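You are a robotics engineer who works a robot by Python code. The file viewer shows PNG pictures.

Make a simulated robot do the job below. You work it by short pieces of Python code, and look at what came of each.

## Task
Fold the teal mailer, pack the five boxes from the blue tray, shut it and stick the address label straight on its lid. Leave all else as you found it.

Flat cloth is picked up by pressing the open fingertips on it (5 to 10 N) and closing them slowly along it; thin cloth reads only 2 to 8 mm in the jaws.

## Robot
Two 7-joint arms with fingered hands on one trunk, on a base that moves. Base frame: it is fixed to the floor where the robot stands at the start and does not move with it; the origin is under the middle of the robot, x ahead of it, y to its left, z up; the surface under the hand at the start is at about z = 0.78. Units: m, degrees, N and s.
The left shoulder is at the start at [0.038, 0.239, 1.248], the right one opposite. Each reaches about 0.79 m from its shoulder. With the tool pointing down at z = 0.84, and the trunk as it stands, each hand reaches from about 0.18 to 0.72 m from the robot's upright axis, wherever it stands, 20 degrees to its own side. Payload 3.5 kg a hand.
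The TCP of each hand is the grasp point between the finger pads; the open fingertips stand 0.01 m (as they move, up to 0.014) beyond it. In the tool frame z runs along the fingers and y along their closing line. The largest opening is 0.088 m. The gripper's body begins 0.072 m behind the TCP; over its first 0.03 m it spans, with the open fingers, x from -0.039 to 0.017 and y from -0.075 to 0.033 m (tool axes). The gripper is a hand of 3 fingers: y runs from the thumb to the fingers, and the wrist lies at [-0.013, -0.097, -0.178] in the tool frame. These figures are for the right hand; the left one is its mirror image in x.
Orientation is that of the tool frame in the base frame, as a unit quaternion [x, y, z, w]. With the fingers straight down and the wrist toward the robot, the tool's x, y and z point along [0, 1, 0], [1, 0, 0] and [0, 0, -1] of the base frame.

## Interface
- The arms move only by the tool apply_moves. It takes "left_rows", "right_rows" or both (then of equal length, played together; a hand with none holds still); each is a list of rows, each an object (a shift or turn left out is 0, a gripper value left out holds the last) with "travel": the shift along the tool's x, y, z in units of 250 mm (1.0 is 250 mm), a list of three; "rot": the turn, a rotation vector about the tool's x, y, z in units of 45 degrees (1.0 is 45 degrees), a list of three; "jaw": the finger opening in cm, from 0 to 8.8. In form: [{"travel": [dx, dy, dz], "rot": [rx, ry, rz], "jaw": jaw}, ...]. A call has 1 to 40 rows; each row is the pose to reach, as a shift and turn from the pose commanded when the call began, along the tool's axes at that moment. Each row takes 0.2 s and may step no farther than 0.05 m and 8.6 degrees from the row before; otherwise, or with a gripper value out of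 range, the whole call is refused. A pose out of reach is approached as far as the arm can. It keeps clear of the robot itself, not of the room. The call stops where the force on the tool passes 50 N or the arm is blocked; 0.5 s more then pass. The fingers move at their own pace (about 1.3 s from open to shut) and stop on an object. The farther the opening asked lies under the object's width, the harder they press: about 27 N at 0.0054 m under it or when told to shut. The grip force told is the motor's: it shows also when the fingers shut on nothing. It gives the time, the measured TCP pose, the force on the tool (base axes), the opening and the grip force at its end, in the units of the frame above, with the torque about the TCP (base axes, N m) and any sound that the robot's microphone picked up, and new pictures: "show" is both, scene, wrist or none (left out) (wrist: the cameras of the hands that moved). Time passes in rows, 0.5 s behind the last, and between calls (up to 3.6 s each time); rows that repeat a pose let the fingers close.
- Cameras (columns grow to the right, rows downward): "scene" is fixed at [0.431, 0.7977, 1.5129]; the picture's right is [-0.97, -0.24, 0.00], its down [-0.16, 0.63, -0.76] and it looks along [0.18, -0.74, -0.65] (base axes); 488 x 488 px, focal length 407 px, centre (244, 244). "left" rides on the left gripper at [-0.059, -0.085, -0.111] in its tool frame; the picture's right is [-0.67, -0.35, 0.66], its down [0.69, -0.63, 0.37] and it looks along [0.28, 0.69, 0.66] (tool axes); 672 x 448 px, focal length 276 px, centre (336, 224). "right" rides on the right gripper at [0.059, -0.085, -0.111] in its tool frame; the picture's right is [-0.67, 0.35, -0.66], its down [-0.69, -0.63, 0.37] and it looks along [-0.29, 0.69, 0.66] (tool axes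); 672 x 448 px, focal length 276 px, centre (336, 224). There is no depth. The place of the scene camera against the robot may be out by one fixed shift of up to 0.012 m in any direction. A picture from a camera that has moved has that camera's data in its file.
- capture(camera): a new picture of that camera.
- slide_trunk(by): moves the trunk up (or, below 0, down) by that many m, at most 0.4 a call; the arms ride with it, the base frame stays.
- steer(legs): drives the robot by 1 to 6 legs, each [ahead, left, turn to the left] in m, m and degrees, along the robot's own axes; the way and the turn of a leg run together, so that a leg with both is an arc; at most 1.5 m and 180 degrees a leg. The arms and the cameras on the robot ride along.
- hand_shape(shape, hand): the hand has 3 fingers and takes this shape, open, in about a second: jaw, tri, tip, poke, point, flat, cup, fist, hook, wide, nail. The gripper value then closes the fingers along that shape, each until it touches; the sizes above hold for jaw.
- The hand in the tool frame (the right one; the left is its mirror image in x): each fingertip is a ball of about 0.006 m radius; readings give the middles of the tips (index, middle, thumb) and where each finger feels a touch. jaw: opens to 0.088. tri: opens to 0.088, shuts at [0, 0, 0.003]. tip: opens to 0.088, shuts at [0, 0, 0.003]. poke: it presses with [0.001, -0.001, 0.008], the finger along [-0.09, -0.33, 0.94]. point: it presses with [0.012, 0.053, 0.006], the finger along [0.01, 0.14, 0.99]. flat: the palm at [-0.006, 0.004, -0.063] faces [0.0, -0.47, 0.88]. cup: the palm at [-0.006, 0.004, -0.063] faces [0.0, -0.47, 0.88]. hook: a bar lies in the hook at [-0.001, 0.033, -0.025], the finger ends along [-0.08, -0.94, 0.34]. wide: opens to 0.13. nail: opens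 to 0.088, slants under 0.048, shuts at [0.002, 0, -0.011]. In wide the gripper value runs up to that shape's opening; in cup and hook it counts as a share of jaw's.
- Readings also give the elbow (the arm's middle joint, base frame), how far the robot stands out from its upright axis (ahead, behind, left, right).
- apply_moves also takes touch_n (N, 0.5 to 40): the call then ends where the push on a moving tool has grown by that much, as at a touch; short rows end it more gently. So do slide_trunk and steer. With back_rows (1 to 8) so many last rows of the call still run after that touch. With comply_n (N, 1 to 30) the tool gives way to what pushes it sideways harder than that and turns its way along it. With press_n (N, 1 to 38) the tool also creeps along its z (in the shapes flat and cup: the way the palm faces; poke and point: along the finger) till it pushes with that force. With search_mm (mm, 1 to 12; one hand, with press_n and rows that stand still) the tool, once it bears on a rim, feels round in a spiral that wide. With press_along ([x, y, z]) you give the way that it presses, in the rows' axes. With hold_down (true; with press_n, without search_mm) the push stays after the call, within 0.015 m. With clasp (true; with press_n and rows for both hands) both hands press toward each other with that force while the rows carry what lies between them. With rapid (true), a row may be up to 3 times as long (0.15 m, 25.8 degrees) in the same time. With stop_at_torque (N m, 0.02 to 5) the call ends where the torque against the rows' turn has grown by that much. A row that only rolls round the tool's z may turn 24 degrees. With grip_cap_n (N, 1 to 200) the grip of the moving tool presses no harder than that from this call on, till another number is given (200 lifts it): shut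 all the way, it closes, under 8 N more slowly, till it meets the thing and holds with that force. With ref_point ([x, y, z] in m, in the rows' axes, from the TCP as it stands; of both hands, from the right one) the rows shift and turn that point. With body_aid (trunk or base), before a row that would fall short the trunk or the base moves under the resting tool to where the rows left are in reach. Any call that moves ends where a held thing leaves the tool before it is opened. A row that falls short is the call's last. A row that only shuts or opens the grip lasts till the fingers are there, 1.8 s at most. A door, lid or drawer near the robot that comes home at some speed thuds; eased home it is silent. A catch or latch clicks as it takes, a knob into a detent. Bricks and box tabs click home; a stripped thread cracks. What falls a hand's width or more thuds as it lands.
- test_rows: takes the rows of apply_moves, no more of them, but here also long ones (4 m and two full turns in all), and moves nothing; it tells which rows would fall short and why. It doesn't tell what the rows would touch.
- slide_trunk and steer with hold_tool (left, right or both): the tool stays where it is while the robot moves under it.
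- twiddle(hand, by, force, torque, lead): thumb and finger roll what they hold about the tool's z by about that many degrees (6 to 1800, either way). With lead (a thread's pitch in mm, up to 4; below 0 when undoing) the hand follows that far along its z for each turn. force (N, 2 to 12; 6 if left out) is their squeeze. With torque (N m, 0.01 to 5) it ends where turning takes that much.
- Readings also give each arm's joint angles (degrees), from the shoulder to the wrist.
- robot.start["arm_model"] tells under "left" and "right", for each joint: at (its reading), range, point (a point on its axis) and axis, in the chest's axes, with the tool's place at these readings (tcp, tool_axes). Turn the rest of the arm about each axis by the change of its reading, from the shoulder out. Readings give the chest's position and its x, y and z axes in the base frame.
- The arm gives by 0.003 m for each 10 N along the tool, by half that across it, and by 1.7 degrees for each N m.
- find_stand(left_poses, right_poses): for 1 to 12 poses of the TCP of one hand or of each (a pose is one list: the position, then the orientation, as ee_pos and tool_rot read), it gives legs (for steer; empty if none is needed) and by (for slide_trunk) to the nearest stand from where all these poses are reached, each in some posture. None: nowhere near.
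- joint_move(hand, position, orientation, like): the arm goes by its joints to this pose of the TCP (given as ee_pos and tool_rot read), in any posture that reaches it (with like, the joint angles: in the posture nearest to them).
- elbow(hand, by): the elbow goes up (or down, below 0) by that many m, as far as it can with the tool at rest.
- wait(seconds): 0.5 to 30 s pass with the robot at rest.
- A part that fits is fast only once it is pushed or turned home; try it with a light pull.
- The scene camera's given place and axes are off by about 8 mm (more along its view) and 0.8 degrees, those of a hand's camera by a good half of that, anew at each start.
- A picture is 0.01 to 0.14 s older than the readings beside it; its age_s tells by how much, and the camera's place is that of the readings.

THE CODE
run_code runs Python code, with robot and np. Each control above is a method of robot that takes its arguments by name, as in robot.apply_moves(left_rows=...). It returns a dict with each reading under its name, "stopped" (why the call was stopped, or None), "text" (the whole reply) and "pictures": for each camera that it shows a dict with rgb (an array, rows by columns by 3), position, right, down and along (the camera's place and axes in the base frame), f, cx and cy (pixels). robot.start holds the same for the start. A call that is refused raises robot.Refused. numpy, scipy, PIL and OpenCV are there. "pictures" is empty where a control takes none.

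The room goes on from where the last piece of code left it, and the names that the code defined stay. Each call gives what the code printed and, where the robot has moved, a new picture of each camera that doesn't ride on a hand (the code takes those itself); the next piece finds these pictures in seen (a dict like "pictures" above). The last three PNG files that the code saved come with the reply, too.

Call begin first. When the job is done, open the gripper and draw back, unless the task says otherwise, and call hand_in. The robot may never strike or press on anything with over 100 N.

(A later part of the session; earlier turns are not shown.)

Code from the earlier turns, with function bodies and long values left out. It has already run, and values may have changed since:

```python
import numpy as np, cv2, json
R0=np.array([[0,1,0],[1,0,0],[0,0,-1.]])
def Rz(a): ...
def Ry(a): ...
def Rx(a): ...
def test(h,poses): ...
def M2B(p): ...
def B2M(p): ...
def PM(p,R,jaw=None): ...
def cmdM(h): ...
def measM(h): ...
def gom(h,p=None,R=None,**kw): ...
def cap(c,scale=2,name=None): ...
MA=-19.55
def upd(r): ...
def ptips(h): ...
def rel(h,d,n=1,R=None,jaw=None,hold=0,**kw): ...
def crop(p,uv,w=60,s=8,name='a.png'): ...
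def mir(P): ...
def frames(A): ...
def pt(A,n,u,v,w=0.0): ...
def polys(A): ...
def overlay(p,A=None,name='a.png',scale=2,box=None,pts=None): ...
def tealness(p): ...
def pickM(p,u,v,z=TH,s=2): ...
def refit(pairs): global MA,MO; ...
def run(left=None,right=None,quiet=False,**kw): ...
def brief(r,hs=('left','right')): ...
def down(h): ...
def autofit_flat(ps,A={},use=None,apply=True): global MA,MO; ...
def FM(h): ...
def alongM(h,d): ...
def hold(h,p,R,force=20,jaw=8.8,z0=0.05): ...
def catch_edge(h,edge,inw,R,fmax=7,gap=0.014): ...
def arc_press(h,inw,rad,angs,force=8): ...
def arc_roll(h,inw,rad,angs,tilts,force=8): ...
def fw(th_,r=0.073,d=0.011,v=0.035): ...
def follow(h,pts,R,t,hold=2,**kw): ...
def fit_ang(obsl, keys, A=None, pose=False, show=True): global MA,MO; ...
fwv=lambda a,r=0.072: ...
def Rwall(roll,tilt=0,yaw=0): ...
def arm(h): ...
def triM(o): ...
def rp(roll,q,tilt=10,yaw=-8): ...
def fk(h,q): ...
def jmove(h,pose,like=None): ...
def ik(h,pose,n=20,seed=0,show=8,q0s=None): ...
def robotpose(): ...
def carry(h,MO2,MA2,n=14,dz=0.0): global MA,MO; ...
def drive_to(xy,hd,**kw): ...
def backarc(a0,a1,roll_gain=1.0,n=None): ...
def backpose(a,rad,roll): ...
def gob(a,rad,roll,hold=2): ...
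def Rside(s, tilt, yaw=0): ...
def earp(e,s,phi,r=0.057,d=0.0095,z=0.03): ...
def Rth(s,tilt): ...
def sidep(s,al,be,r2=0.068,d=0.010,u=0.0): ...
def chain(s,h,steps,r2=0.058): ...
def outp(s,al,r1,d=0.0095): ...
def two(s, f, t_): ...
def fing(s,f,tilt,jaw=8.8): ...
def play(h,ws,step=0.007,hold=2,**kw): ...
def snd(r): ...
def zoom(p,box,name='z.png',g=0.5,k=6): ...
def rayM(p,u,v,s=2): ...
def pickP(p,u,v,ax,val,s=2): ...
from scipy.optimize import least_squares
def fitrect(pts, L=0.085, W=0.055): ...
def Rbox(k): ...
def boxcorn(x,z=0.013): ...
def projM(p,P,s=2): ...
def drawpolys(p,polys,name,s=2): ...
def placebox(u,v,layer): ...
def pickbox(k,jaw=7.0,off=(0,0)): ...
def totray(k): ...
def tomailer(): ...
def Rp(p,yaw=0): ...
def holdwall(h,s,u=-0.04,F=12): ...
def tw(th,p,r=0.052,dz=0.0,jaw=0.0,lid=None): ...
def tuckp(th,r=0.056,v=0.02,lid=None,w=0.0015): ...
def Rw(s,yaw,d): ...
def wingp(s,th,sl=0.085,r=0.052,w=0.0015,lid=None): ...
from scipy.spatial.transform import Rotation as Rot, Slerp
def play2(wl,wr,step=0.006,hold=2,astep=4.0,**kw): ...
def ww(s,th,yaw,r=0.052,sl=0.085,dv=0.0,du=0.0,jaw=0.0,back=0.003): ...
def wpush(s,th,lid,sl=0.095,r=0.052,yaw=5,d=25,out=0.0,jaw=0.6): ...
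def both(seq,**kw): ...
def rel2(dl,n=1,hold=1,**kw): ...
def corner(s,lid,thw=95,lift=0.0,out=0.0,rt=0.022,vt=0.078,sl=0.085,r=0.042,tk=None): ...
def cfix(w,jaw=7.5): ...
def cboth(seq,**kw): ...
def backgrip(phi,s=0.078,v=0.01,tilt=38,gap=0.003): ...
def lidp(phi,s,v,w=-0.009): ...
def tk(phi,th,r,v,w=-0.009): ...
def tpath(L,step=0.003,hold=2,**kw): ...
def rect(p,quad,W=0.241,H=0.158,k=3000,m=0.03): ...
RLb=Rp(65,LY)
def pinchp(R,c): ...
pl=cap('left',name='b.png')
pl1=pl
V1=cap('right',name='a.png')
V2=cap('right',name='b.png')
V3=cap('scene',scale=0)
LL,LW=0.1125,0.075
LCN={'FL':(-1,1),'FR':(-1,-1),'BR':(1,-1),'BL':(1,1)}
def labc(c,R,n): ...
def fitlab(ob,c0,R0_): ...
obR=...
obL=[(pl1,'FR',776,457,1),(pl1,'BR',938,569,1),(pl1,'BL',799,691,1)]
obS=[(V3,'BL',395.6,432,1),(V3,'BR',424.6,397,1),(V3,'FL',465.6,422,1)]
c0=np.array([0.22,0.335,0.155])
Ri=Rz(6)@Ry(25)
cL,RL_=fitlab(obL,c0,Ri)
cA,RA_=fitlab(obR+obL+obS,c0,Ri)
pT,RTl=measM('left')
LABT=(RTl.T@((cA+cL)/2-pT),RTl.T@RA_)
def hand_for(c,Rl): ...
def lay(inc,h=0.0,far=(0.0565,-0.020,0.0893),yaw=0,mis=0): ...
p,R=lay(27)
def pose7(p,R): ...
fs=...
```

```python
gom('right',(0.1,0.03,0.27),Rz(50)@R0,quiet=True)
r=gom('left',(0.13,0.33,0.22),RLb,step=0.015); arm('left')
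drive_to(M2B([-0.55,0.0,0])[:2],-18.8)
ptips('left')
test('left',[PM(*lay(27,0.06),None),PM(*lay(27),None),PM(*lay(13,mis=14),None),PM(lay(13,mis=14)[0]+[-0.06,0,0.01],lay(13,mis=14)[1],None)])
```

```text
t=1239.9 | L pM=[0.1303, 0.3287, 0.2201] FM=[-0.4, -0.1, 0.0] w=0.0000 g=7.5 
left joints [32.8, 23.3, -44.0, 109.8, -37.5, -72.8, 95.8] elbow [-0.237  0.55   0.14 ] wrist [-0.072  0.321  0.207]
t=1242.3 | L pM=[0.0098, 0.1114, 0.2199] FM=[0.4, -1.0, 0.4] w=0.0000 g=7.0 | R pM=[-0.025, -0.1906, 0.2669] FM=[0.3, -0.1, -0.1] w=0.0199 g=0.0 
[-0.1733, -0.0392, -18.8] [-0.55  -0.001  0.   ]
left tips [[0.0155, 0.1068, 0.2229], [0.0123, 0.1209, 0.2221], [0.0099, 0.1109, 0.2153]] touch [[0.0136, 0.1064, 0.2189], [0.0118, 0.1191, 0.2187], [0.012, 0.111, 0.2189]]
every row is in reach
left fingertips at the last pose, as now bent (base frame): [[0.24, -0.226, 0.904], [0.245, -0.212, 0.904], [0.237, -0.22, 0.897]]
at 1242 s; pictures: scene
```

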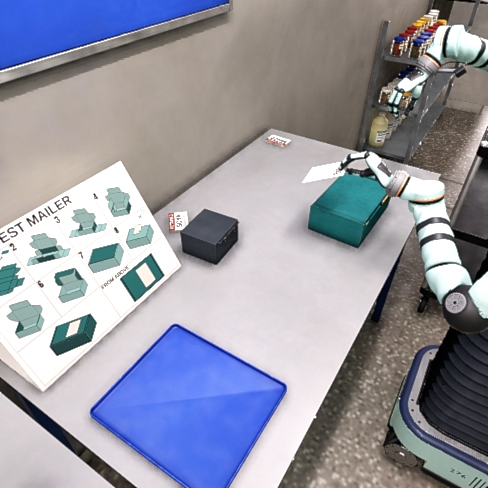

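```python
gom('left',(0.0,0.2,0.22),RLb,step=0.02,quiet=True)
Rv=Rz(80)@R0@Rx(20)
print(test('right',[PM((0.09,-0.12,0.24),Rv,2.0)])['text'][:0])
r=gom('right',(0.09,-0.12,0.24),Rv,hold=2); W1=cap('right',name='a.png')
r=gom('right',(0.02,-0.12,0.25),Rz(15)@R0@Rx(10),hold=2); W2=cap('right',name='b.png')
```

```text
every row is in reach
right fingertips at the last pose, as now bent (base frame): [[0.383, -0.368, 1.014], [0.395, -0.376, 1.014], [0.371, -0.397, 1.025]]

t=1246.2 | R pM=[0.0909, -0.1202, 0.242] FM=[0.2, -0.2, -0.3] w=0.0199 g=0.1 
t=1249.3 | R pM=[0.018, -0.1182, 0.2526] FM=[0.0, -0.2, -0.4] w=0.0199 g=0.0
at 1249 s; pictures: scene, a.png, b.png
```

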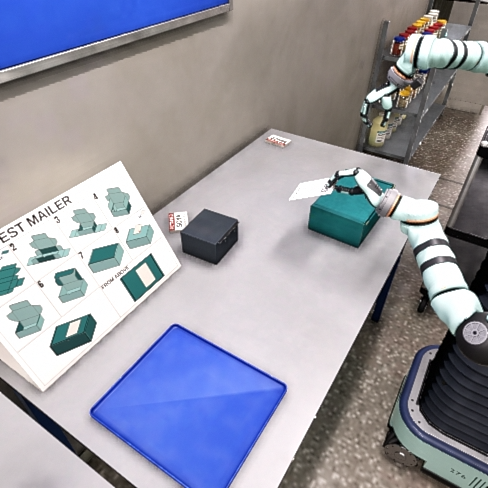

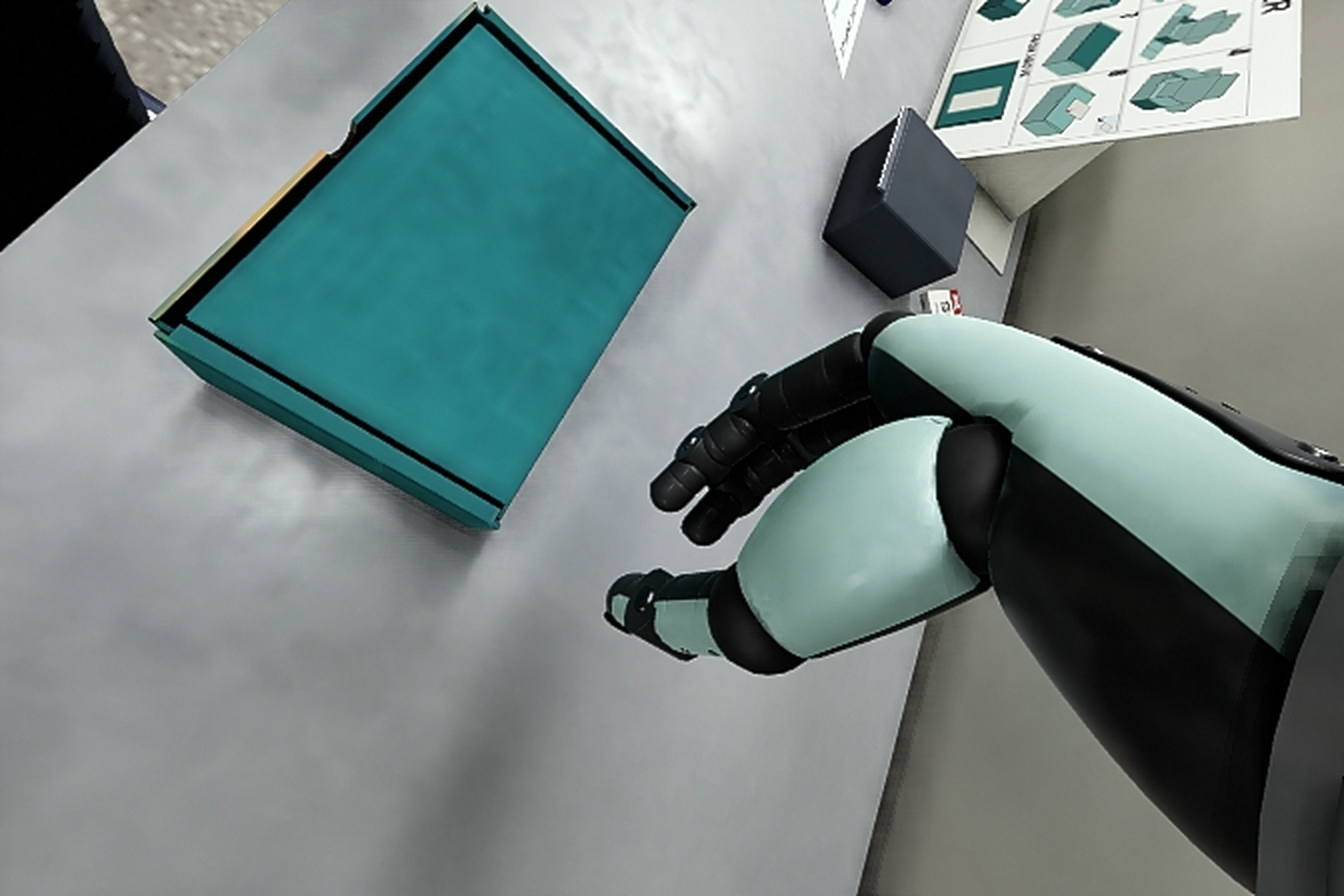

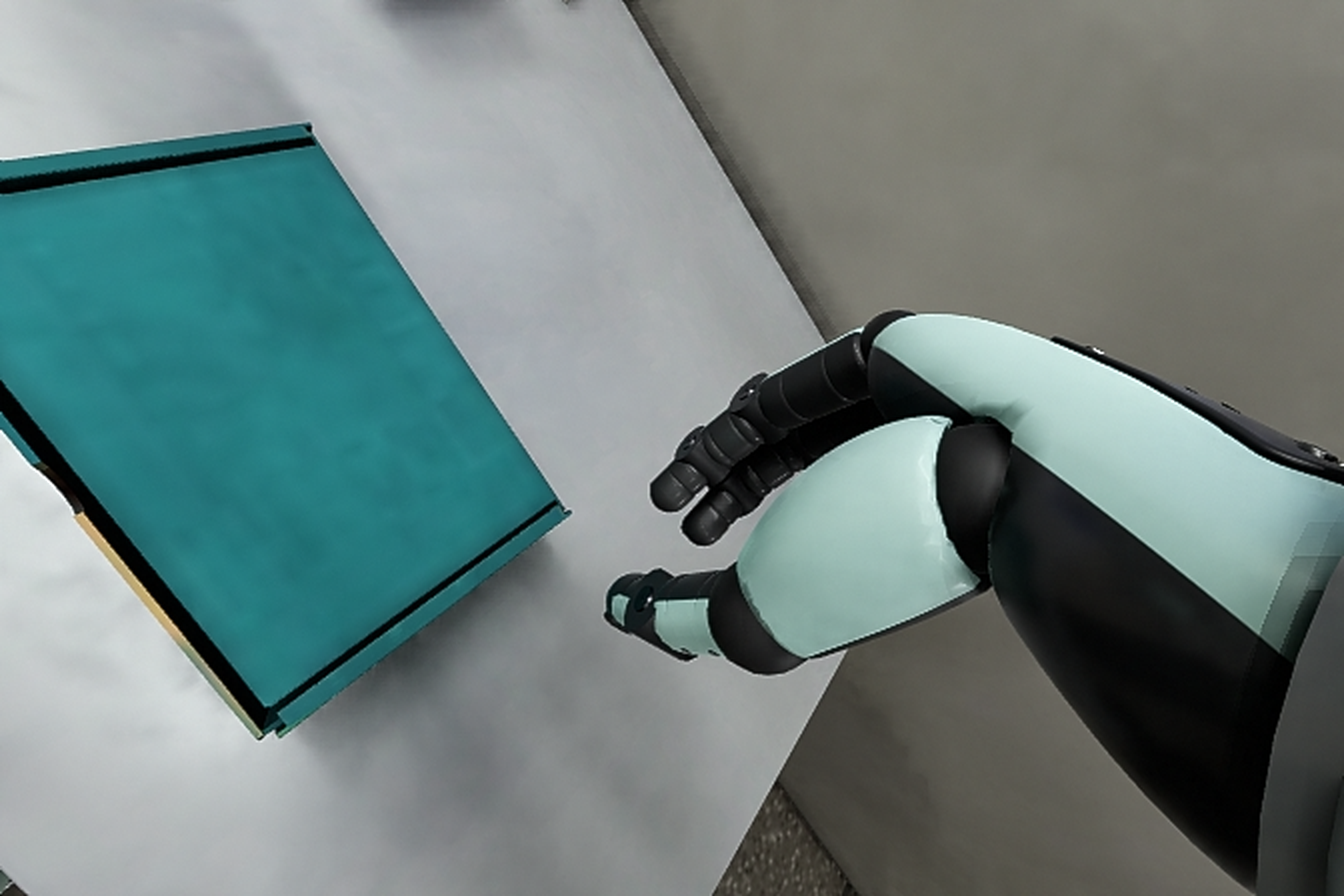

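```python
fr=triM([(W1,187,318),(W2,267,709)]); br=triM([(W1,503,505),(W2,556,499)]); bl=triM([(W1,686,212),(W2,318,145)])
print(pickP(W1,479,24,2,fr[2]))
for p,L in ((W1,[(187,318,0.083),(503,505,0.088),(686,212,0.088),(479,24,0.083)]),(W2,[(267,709,0.083),(556,499,0.088),(318,145,0.088)])):
    print([pickP(p,a,b,2,z).tolist() for a,b,z in L])
print('wall top FR',triM([(W1,148,319),(W2,260,740)]),'notch',triM([(W1,328,154),(W2,78,514)]),triM([(W1,354,123),(W2,38,463)]))
```

```text
[-0.0692 -0.1074  0.0855] [array([ 0., -0.]), array([-0.,  0.])]
[ 0.077  -0.1086  0.0911] [array([ 1. , -0.3]), array([-0.1,  0.9])]
[0.0777 0.101  0.0933] [array([ 0., -0.]), array([-0.,  0.])]
[-0.0686  0.105   0.0855]
[[-0.07, -0.1071, 0.083], [0.0769, -0.1089, 0.088], [0.0787, 0.1057, 0.088], [-0.0695, 0.1072, 0.083]]
[[-0.0693, -0.1077, 0.083], [0.0792, -0.1082, 0.088], [0.0803, 0.1045, 0.088]]
[-0.0764 -0.1153  0.0885] [array([ 0.8, -0.1]), array([-0.1,  0.7])]
[-0.0752 -0.011   0.0846] [array([-0., -0.]), array([ 0. , -0.1])]
[-0.0749  0.0089  0.0881] [array([ 0.9, -0.1]), array([-0.3,  1. ])]
wall top FR [-0.07644995 -0.11530464  0.08853026] notch [-0.07515888 -0.01101129  0.08457513] [-0.07491142  0.00889467  0.0880688 ]
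at 1249 s; pictures: none, as the robot has not moved
```

```python
FAR=np.array([0.058,-0.021,0.0900]); YW=-0.3
gom('right',(0.11,-0.12,0.25),Rv,quiet=True)
p,R=lay(27,0.07,FAR,YW); r=gom('left',p,R,step=0.02,quiet=True)
p,R=lay(27,0.012,FAR,YW); r=gom('left',p,R,step=0.008,hold=3); arm('left'); ptips('left')
X1=cap('right',name='a.png'); XL=cap('left',name='c.png')
r=gom('right',(0.1,-0.07,0.24),Rz(35)@R0@Rx(15),hold=2); X2=cap('right',name='b.png')
```

```text
t=1257.0 | L pM=[-0.0347, -0.0196, 0.1466] FM=[0.1, -0.1, -0.0] w=0.0000 g=6.9 
left joints [32.4, 9.5, -58.3, 94.6, -52.4, -73.9, 104.5] elbow [-0.366  0.258  0.124] wrist [-0.237  0.001  0.135]
left tips [[-0.0296, -0.0252, 0.1492], [-0.0308, -0.0107, 0.1493], [-0.0358, -0.0195, 0.1412]] touch [[-0.0329, -0.0242, 0.1459], [-0.0321, -0.0117, 0.1452], [-0.0332, -0.0198, 0.1456]]
t=1258.9 | R pM=[0.0994, -0.0707, 0.2403] FM=[0.3, 0.4, -0.0] w=0.0199 g=0.0
at 1259 s; pictures: scene, a.png, c.png, b.png
```

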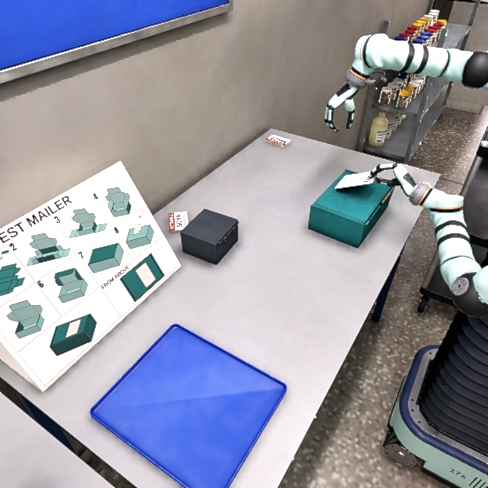

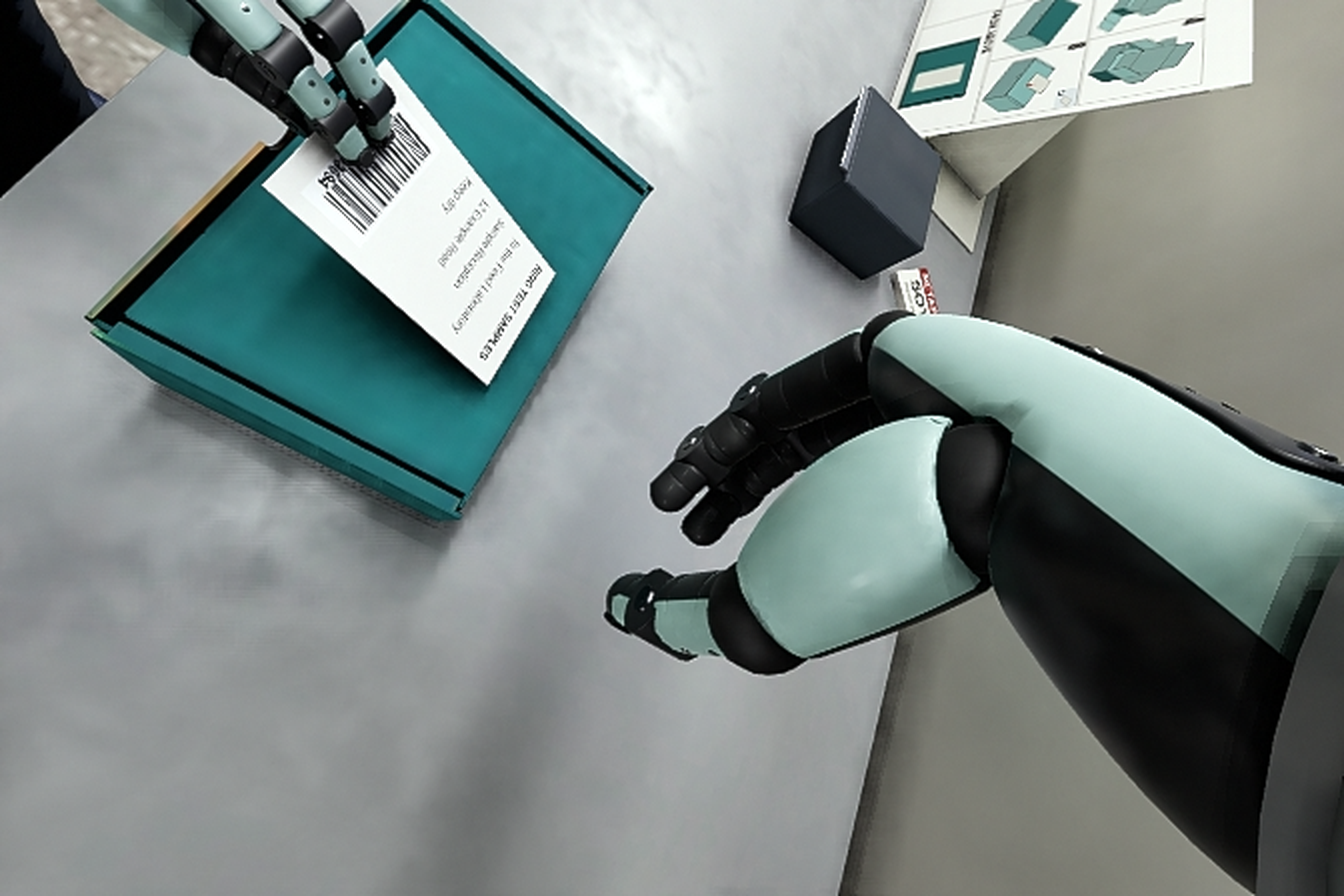

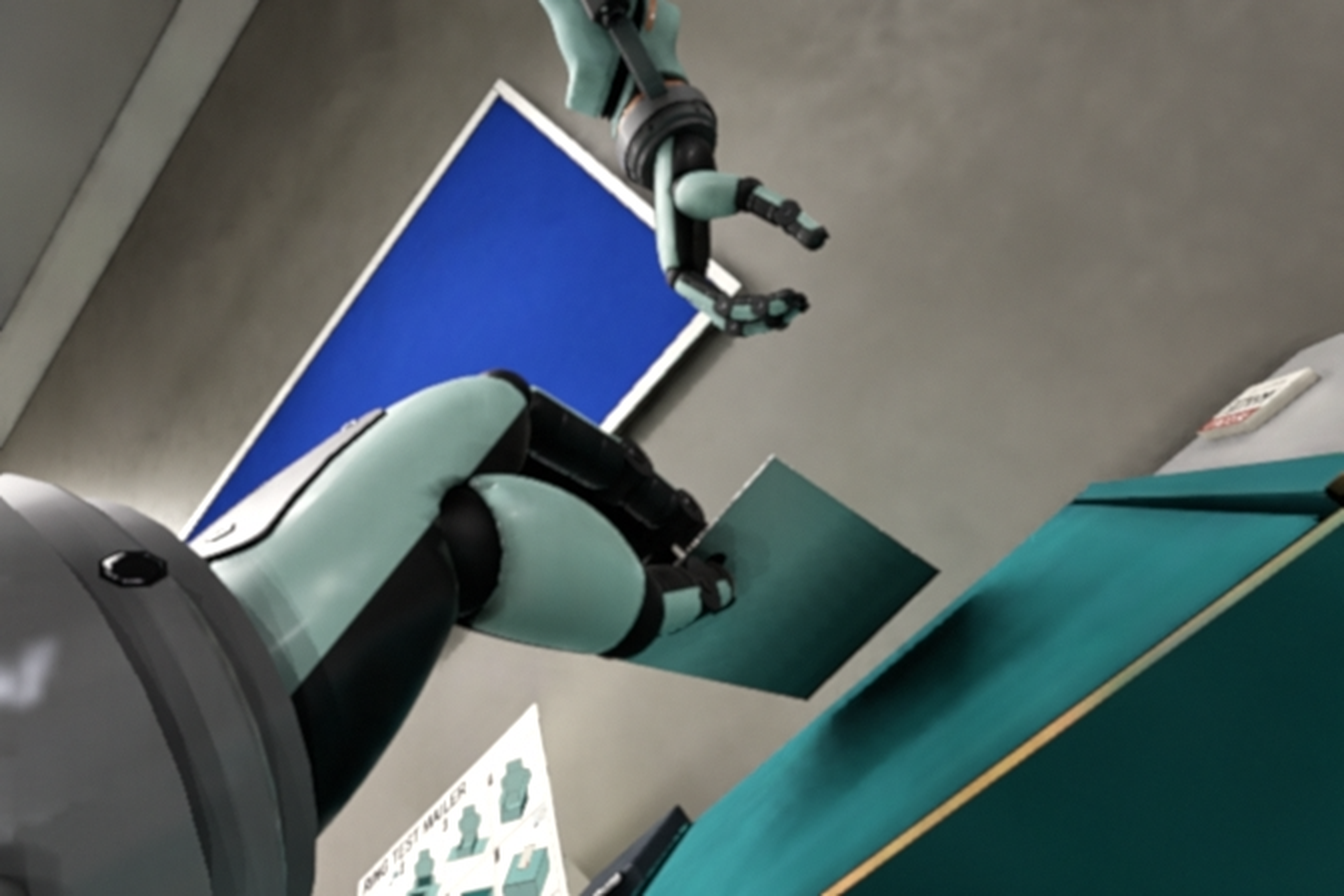

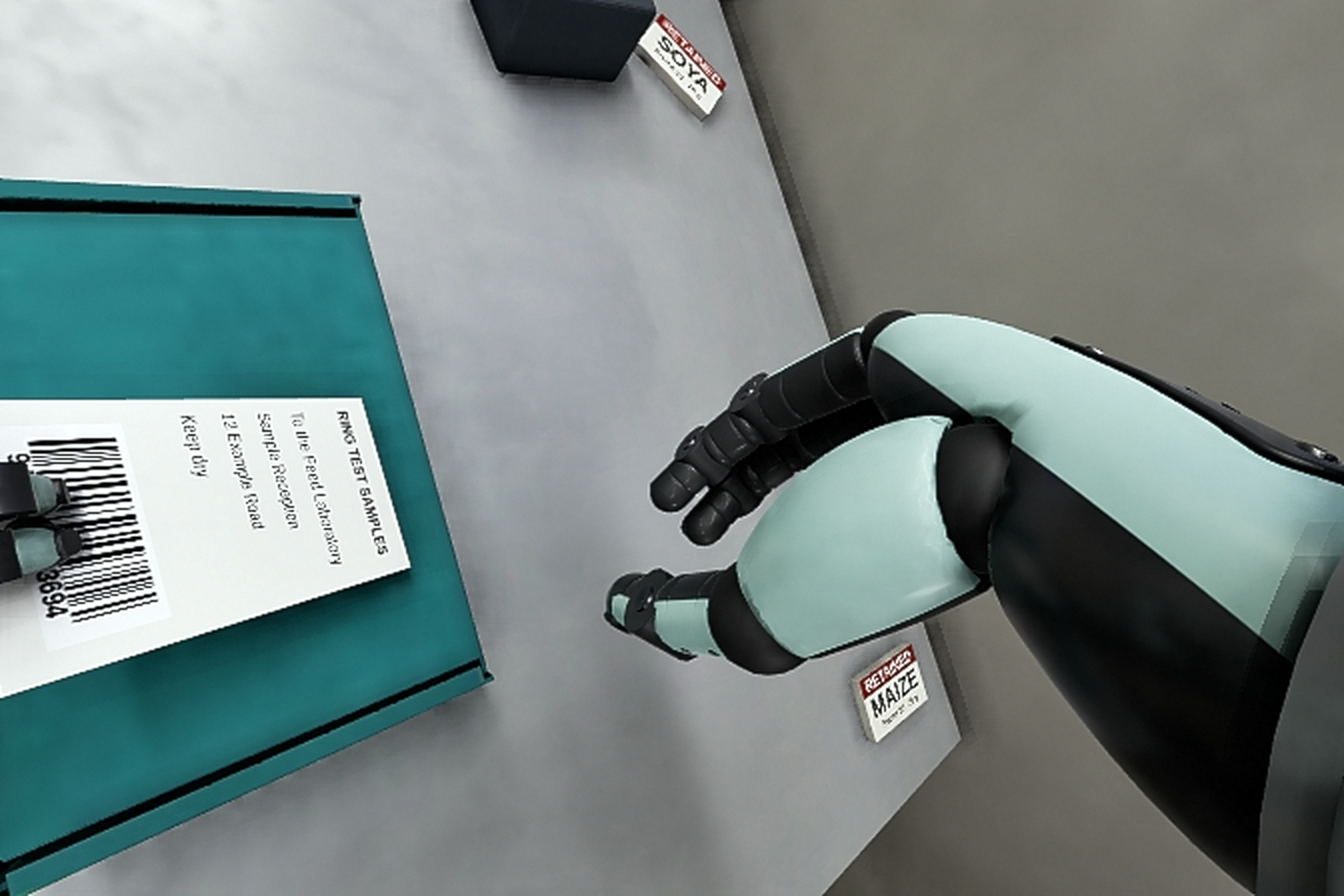

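```python
obR=[(X1,'FR',262,184,1),(X1,'BR',487,385,1),(X1,'BL',556,273,1),(X1,'FL',385,58,1),(X2,'BR',410,568,1),(X2,'BL',362,398,1)]
obL=[(XL,'FR',773,455,1),(XL,'BR',938,571,1),(XL,'BL',806,699,1)]
c0=np.array([0.008,-0.02,0.127]); Ri=Ry(27)
c1,R1=fitlab(obR,c0,Ri); c2,R2=fitlab(obL,c0,Ri); c3,R3=fitlab(obR[:4],c0,Ri)
for c,R in ((c1,R1),(c2,R2),(c3,R3)): print([np.round(labc(c,R,n),4).tolist() for n in ('BR','BL')])
triM([(X1,487,385),(X2,410,568)]); triM([(X1,556,273),(X2,362,398)])
print('lid'); triM([(X1,464,493),(X2,481,658)]); triM([(X1,645,196),(X2,357,218)]); triM([(X1,127,315),(X2,5,864)])
print([pickP(X1,a,b,2,z).tolist() for a,b,z in ((127,315,0.0845),(464,493,0.0905),(645,196,0.0905),(420,8,0.0845))])
print('L cam lid', pickP(XL,1074,503,0,0.078), pickP(XL,1318,516,0,-0.069))
```

```text
c [ 0.0073 -0.0201  0.1252] yaw,pitch,roll [-1.  27.2 -2. ] res [-0.1, 0.5, 0.9, -2.1, 0.5, -0.8, 0.5, 0.4, -0.2, 1.0, -0.1, 1.2]
c [ 0.0097 -0.0213  0.1242] yaw,pitch,roll [-0.3 28.8 -3.1] res [0.0, 0.0, 0.0, -0.0, -0.0, -0.0]
c [ 0.0076 -0.0212  0.1266] yaw,pitch,roll [-1.1 27.9 -2.7] res [-0.5, 0.2, 0.6, -0.5, -0.5, 0.4, 0.5, -0.1]
[[0.0573, -0.0584, 0.1006], [0.0574, 0.0166, 0.0983]]
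[[0.0598, -0.059, 0.0989], [0.0582, 0.0159, 0.0953]]
[[0.0575, -0.0596, 0.1018], [0.0572, 0.0153, 0.0987]]
[ 0.0579 -0.0582  0.0964] [array([0.2, 0.1]), array([-0.2,  0.1])]
[0.0578 0.0178 0.0953] [array([0.2, 0.1]), array([-0.2,  0.1])]
lid
[ 0.0772 -0.1083  0.0838] [array([1. , 0.3]), array([-1. ,  0.6])]
[0.078  0.1048 0.0884] [array([-0.7, -0.3]), array([ 1. , -0.3])]
[-0.0704 -0.1075  0.0835] [array([0.6, 0.3]), array([-1. ,  0.6])]
[[-0.0705, -0.1077, 0.0845], [0.0754, -0.1095, 0.0905], [0.0786, 0.1033, 0.0905], [-0.0708, 0.1057, 0.0845]]
L cam lid [ 0.078  -0.1119  0.0843] [-0.069  -0.1112  0.0826]
at 1259 s; pictures: none, as the robot has not moved
```

```python
gom('right',(0.11,-0.12,0.25),Rv,quiet=True)
pm,Rm=measM('left'); farc=np.array([0.0577,-0.0208,0.0985])
Q=Rz(-0.2)@Rx(1.5); tgt=np.array([0.058,-0.021,0.0885])
pA=tgt+Q@(pm-farc); RA=Q@Rm
r=gom('left',pA+[0,0,0.004],RA,step=0.002,hold=2,touch_n=2)
g0=pA+RA@np.array([0,0,0.003]); d=g0-tgt; print(np.round(d,4),np.linalg.norm(d))
L=[PM(pA,RA,None)]*2
for a in np.linspace(2,14.5,8):
    L.append(PM(tgt+Ry(-a)@d-RA@np.array([0,0,0.003]),RA,None))
r=run(left=L+[L[-1]]*2,touch_n=3); ptips('left')
X3=cap('right',name='a.png'); XL2=cap('left',name='c.png')
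```

```text
!! off target right [ 0.0004  0.0045 -0.0034] 4.1
t=1262.2 | L pM=[-0.0347, -0.0231, 0.1408] FM=[0.0, 0.0, -0.3] w=0.0000 g=7.2 
[-0.0898  0.0002  0.0469] 0.10130146431652387
t=1264.8 | L pM=[-0.0435, -0.0212, 0.1133] FM=[-0.2, -0.1, 0.0] w=0.0000 g=7.4 
left tips [[-0.0385, -0.0268, 0.1158], [-0.0397, -0.0123, 0.1162], [-0.0443, -0.0203, 0.1082]] touch [[-0.0405, -0.0264, 0.1121], [-0.0396, -0.012, 0.1124], [-0.0429, -0.0214, 0.1132]]
at 1265 s; pictures: scene, a.png, c.png
```

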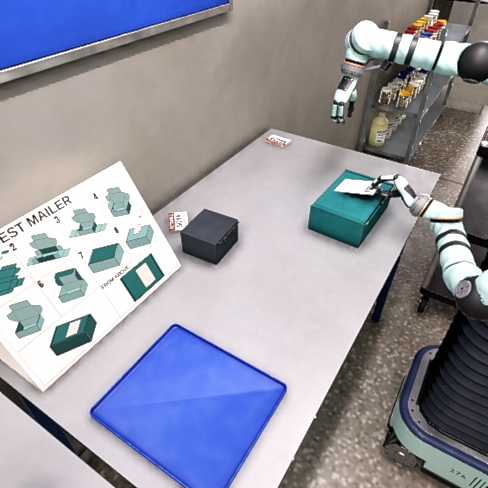

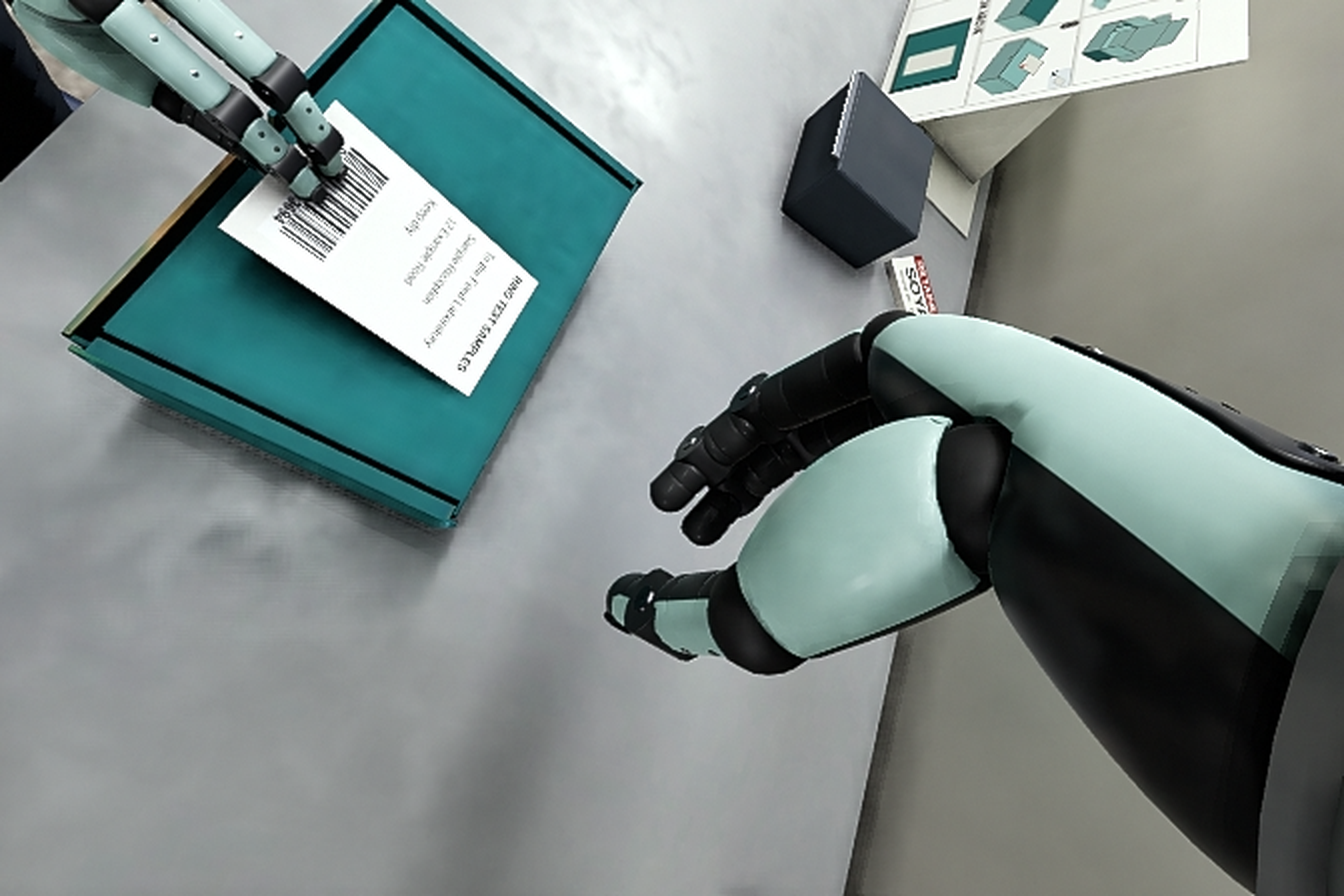

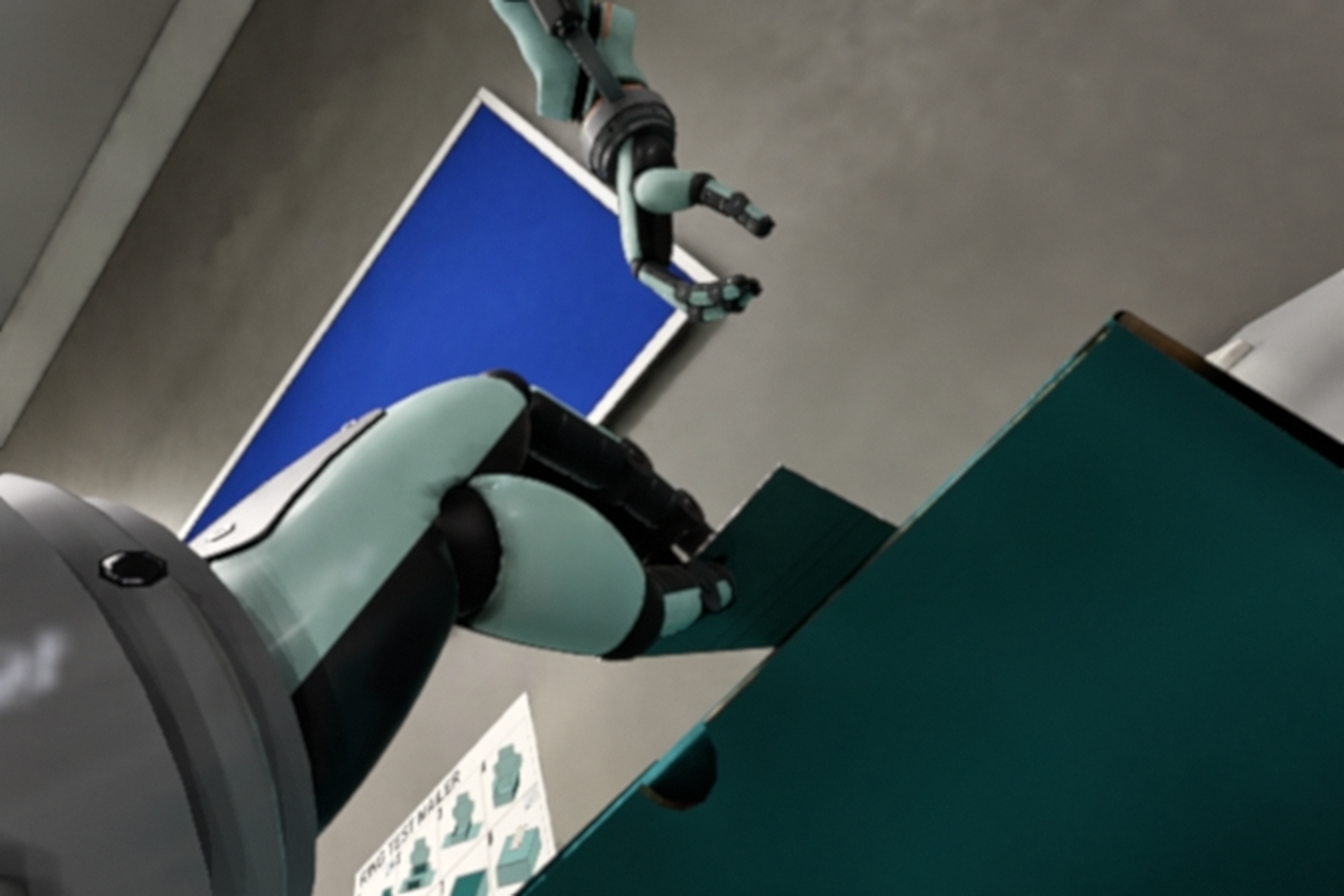

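```python
ob=[(X3,'FR',219,226,1),(X3,'BR',469,396,1),(X3,'BL',538,282,1),(X3,'FL',336,100,1)]
c1,R1=fitlab(ob,np.array([0.003,-0.02,0.1]),Ry(13)); print([np.round(labc(c1,R1,n),4).tolist() for n in LCN])
print('label far',pickP(X3,469,396,2,0.0885),pickP(X3,538,282,2,0.0885))
print('lid',[pickP(X3,a,b,2,z).tolist() for a,b,z in ((104,330,0.0835),(460,498,0.089),(633,191,0.089),(396,5,0.0835))])
RQ=Rz(85)@R0
test('right',[PM((0.06,-0.04,0.2),RQ,1.2),PM((0.054,-0.021,0.13),RQ,1.2),PM((0.054,-0.021,0.097),RQ,1.2),PM((-0.04,-0.021,0.095),RQ,1.2)])
```

```text
c [ 0.0021 -0.022   0.1037] yaw,pitch,roll [-1.1 14.7 -0.2] res [0.1, 0.1, -0.0, -0.3, 0.1, 0.4, -0.2, -0.1]
[[-0.0516, 0.0165, 0.1178], [-0.053, -0.0585, 0.1181], [0.0559, -0.0606, 0.0896], [0.0572, 0.0144, 0.0893]]
label far [ 0.056  -0.0604  0.0885] [0.0571 0.015  0.0885]
lid [[-0.071, -0.1074, 0.0835], [0.0759, -0.1074, 0.089], [0.0783, 0.1048, 0.089], [-0.0709, 0.1054, 0.0835]]
every row is in reach
right fingertips at the last pose, as now bent (base frame): [[0.295, -0.228, 0.874], [0.307, -0.234, 0.874], [0.284, -0.26, 0.874]]
at 1265 s; pictures: scene
```

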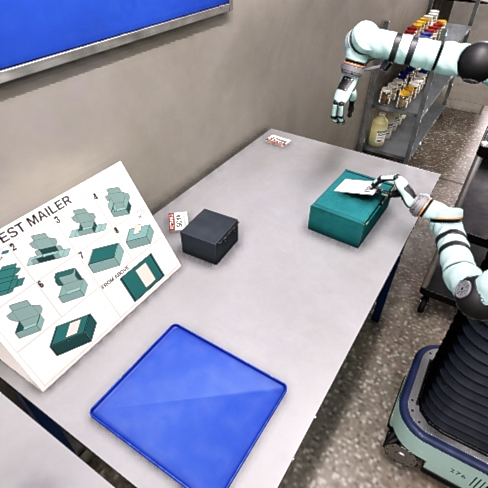

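```python
pc,Rc_=cmdM('left'); pm,Rm=measM('left')
r=gom('left',pm+[0.0008,0.0005,-0.002],Rz(0.8)@Rm,hold=3); ptips('left')
X4=cap('right',scale=0); zoom(X4,(30,0,330,270),'a.png',g=1,k=4)
gom('right',(0.07,-0.06,0.2),RQ,jaw=1.2,hold=2,quiet=True)
r=gom('right',(0.0535,-0.021,0.112),RQ,jaw=1.2,step=0.012,hold=3); ptips('right')
X5=cap('right',name='b.png')
```

```text
t=1265.7 | L pM=[-0.0431, -0.0212, 0.1113] FM=[-0.2, 0.3, 0.2] w=0.0000 g=7.6 
left tips [[-0.038, -0.0267, 0.1138], [-0.0393, -0.0123, 0.1142], [-0.0439, -0.0204, 0.1062]] touch [[-0.0397, -0.0263, 0.1108], [-0.0397, -0.0119, 0.1104], [-0.0425, -0.0213, 0.1112]]
t=1269.5 | R pM=[0.0527, -0.022, 0.1114] FM=[0.3, 0.2, -0.2] w=0.0135 g=0.0 
right tips [[0.049, -0.01, 0.1086], [0.0623, -0.0102, 0.1089], [0.0521, -0.0348, 0.1088]] touch None
at 1270 s; pictures: scene, a.png, b.png
```

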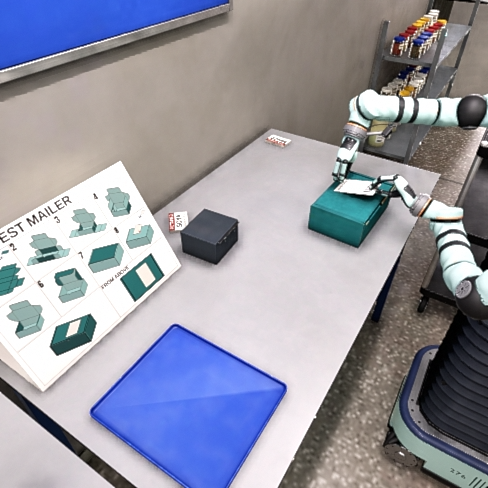

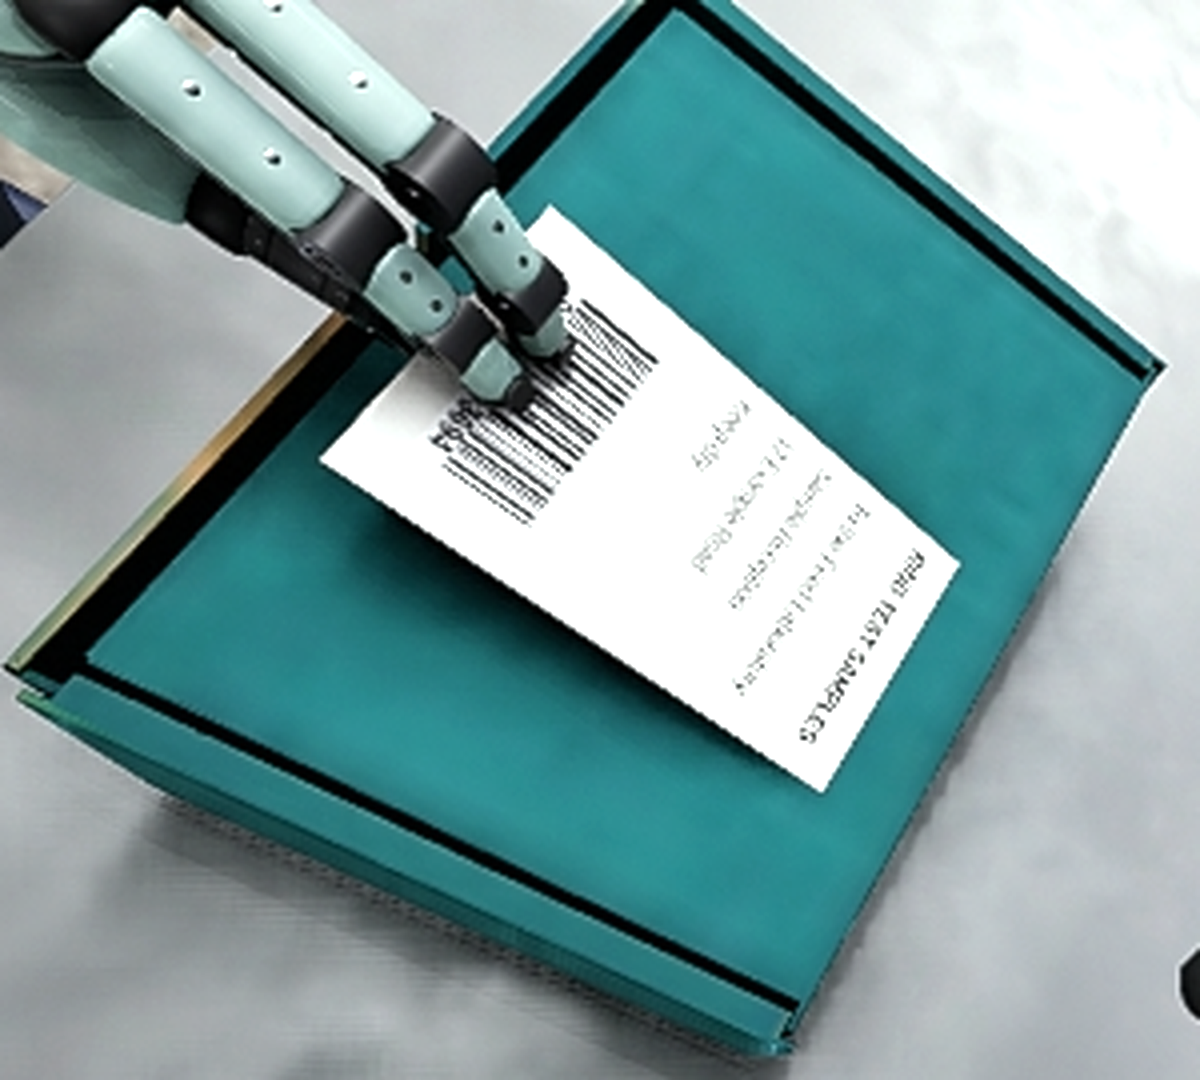

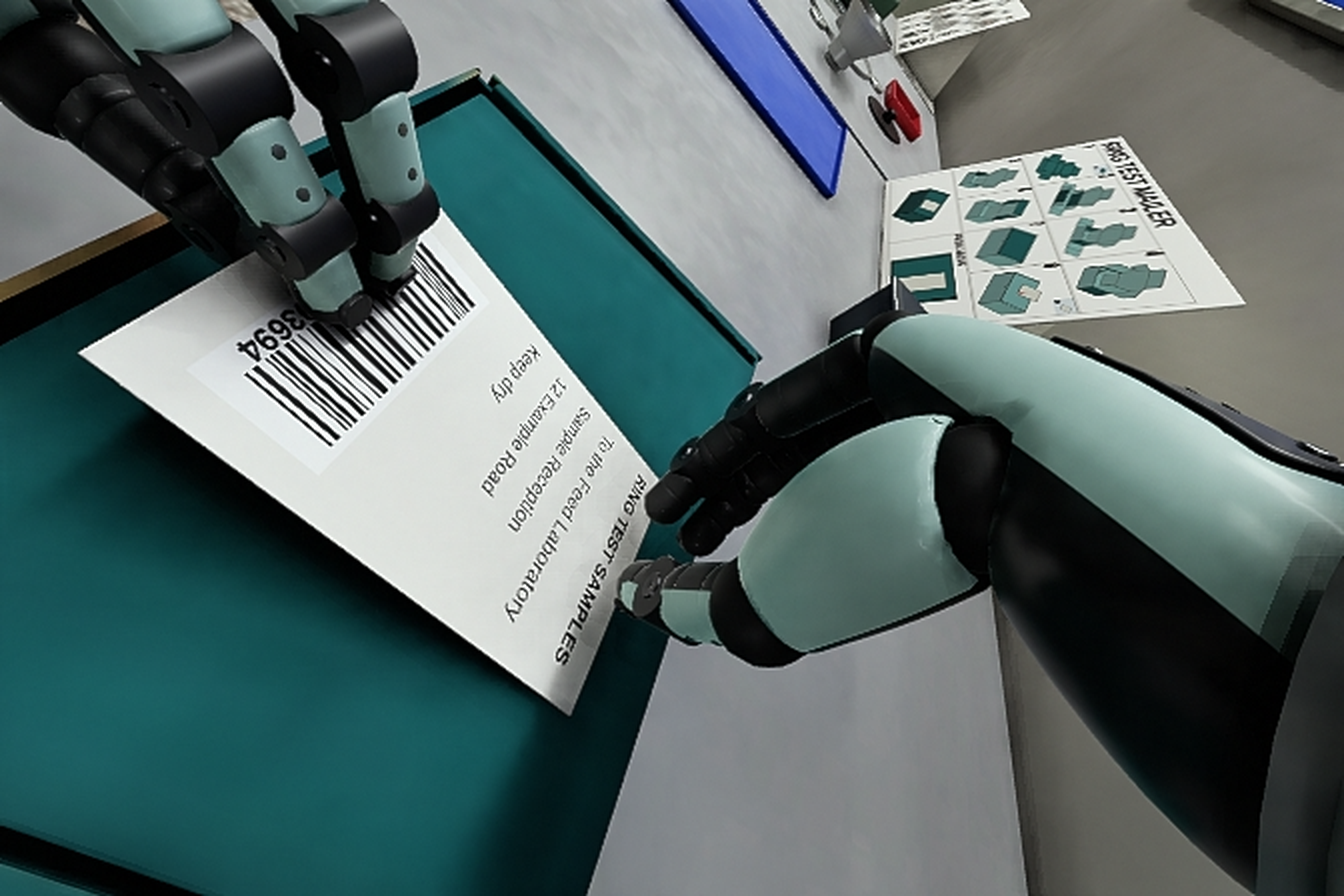

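```python
print(pickP(X4,(30+823/4)*2,793/4*2,2,0.0885),pickP(X4,(30+960/4)*2,565/4*2,2,0.0885), pickP(X5,570,715,2,0.0885))
r=gom('right',(0.050,-0.021,0.104),RQ,step=0.003,hold=2); ptips('right')
for z in (0.101,0.099,0.0975,0.096):
    r=gom('right',(0.050,-0.021,z),RQ,step=0.001,hold=3,touch_n=2.5); ptips('right')
    if r['stopped'] or FM('right')[2]>1.5: break
ptips('left'); X6=cap('right',name='b.png')
```

```text
[ 0.0571 -0.06    0.0885] [0.0581 0.0154 0.0885] [ 0.0554 -0.061   0.0885]
t=1270.6 | R pM=[0.0498, -0.0215, 0.1035] FM=[-0.0, 0.1, 0.2] w=0.0135 g=0.1 
right tips [[0.0461, -0.0095, 0.1007], [0.0594, -0.0097, 0.101], [0.0493, -0.0343, 0.1009]] touch None
t=1272.0 | R pM=[0.0494, -0.0207, 0.1001] FM=[0.1, 0.0, -0.0] w=0.0135 g=0.1 
right tips [[0.0457, -0.0086, 0.0973], [0.059, -0.0089, 0.0977], [0.0489, -0.0335, 0.0975]] touch None
t=1273.2 | R pM=[0.0509, -0.0218, 0.1006] FM=[0.1, 0.1, -0.1] w=0.0135 g=0.0 
right tips [[0.0472, -0.0098, 0.0978], [0.0606, -0.01, 0.0982], [0.0504, -0.0346, 0.098]] touch None
t=1274.7 STOP: stopped in row 5 (right hand): the force on the tool changed by as much as was asked; the commanded pose now lies on the row's line, as far along as t | R pM=[0.0501, -0.0209, 0.0988] FM=[0.3, 0.3, 3.5] w=0.0120 g=0.0 
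right tips [[0.0459, -0.0095, 0.0944], [0.0597, -0.0091, 0.0962], [0.0495, -0.0337, 0.0962]] touch [[0.0425, -0.0085, 0.0885], None, None]
left tips [[-0.0375, -0.0269, 0.114], [-0.0388, -0.0124, 0.1144], [-0.0434, -0.0205, 0.1064]] touch [[-0.0398, -0.0262, 0.1108], [-0.0392, -0.0126, 0.111], [-0.0418, -0.0214, 0.1101]]
at 1275 s; pictures: scene, b.png
```

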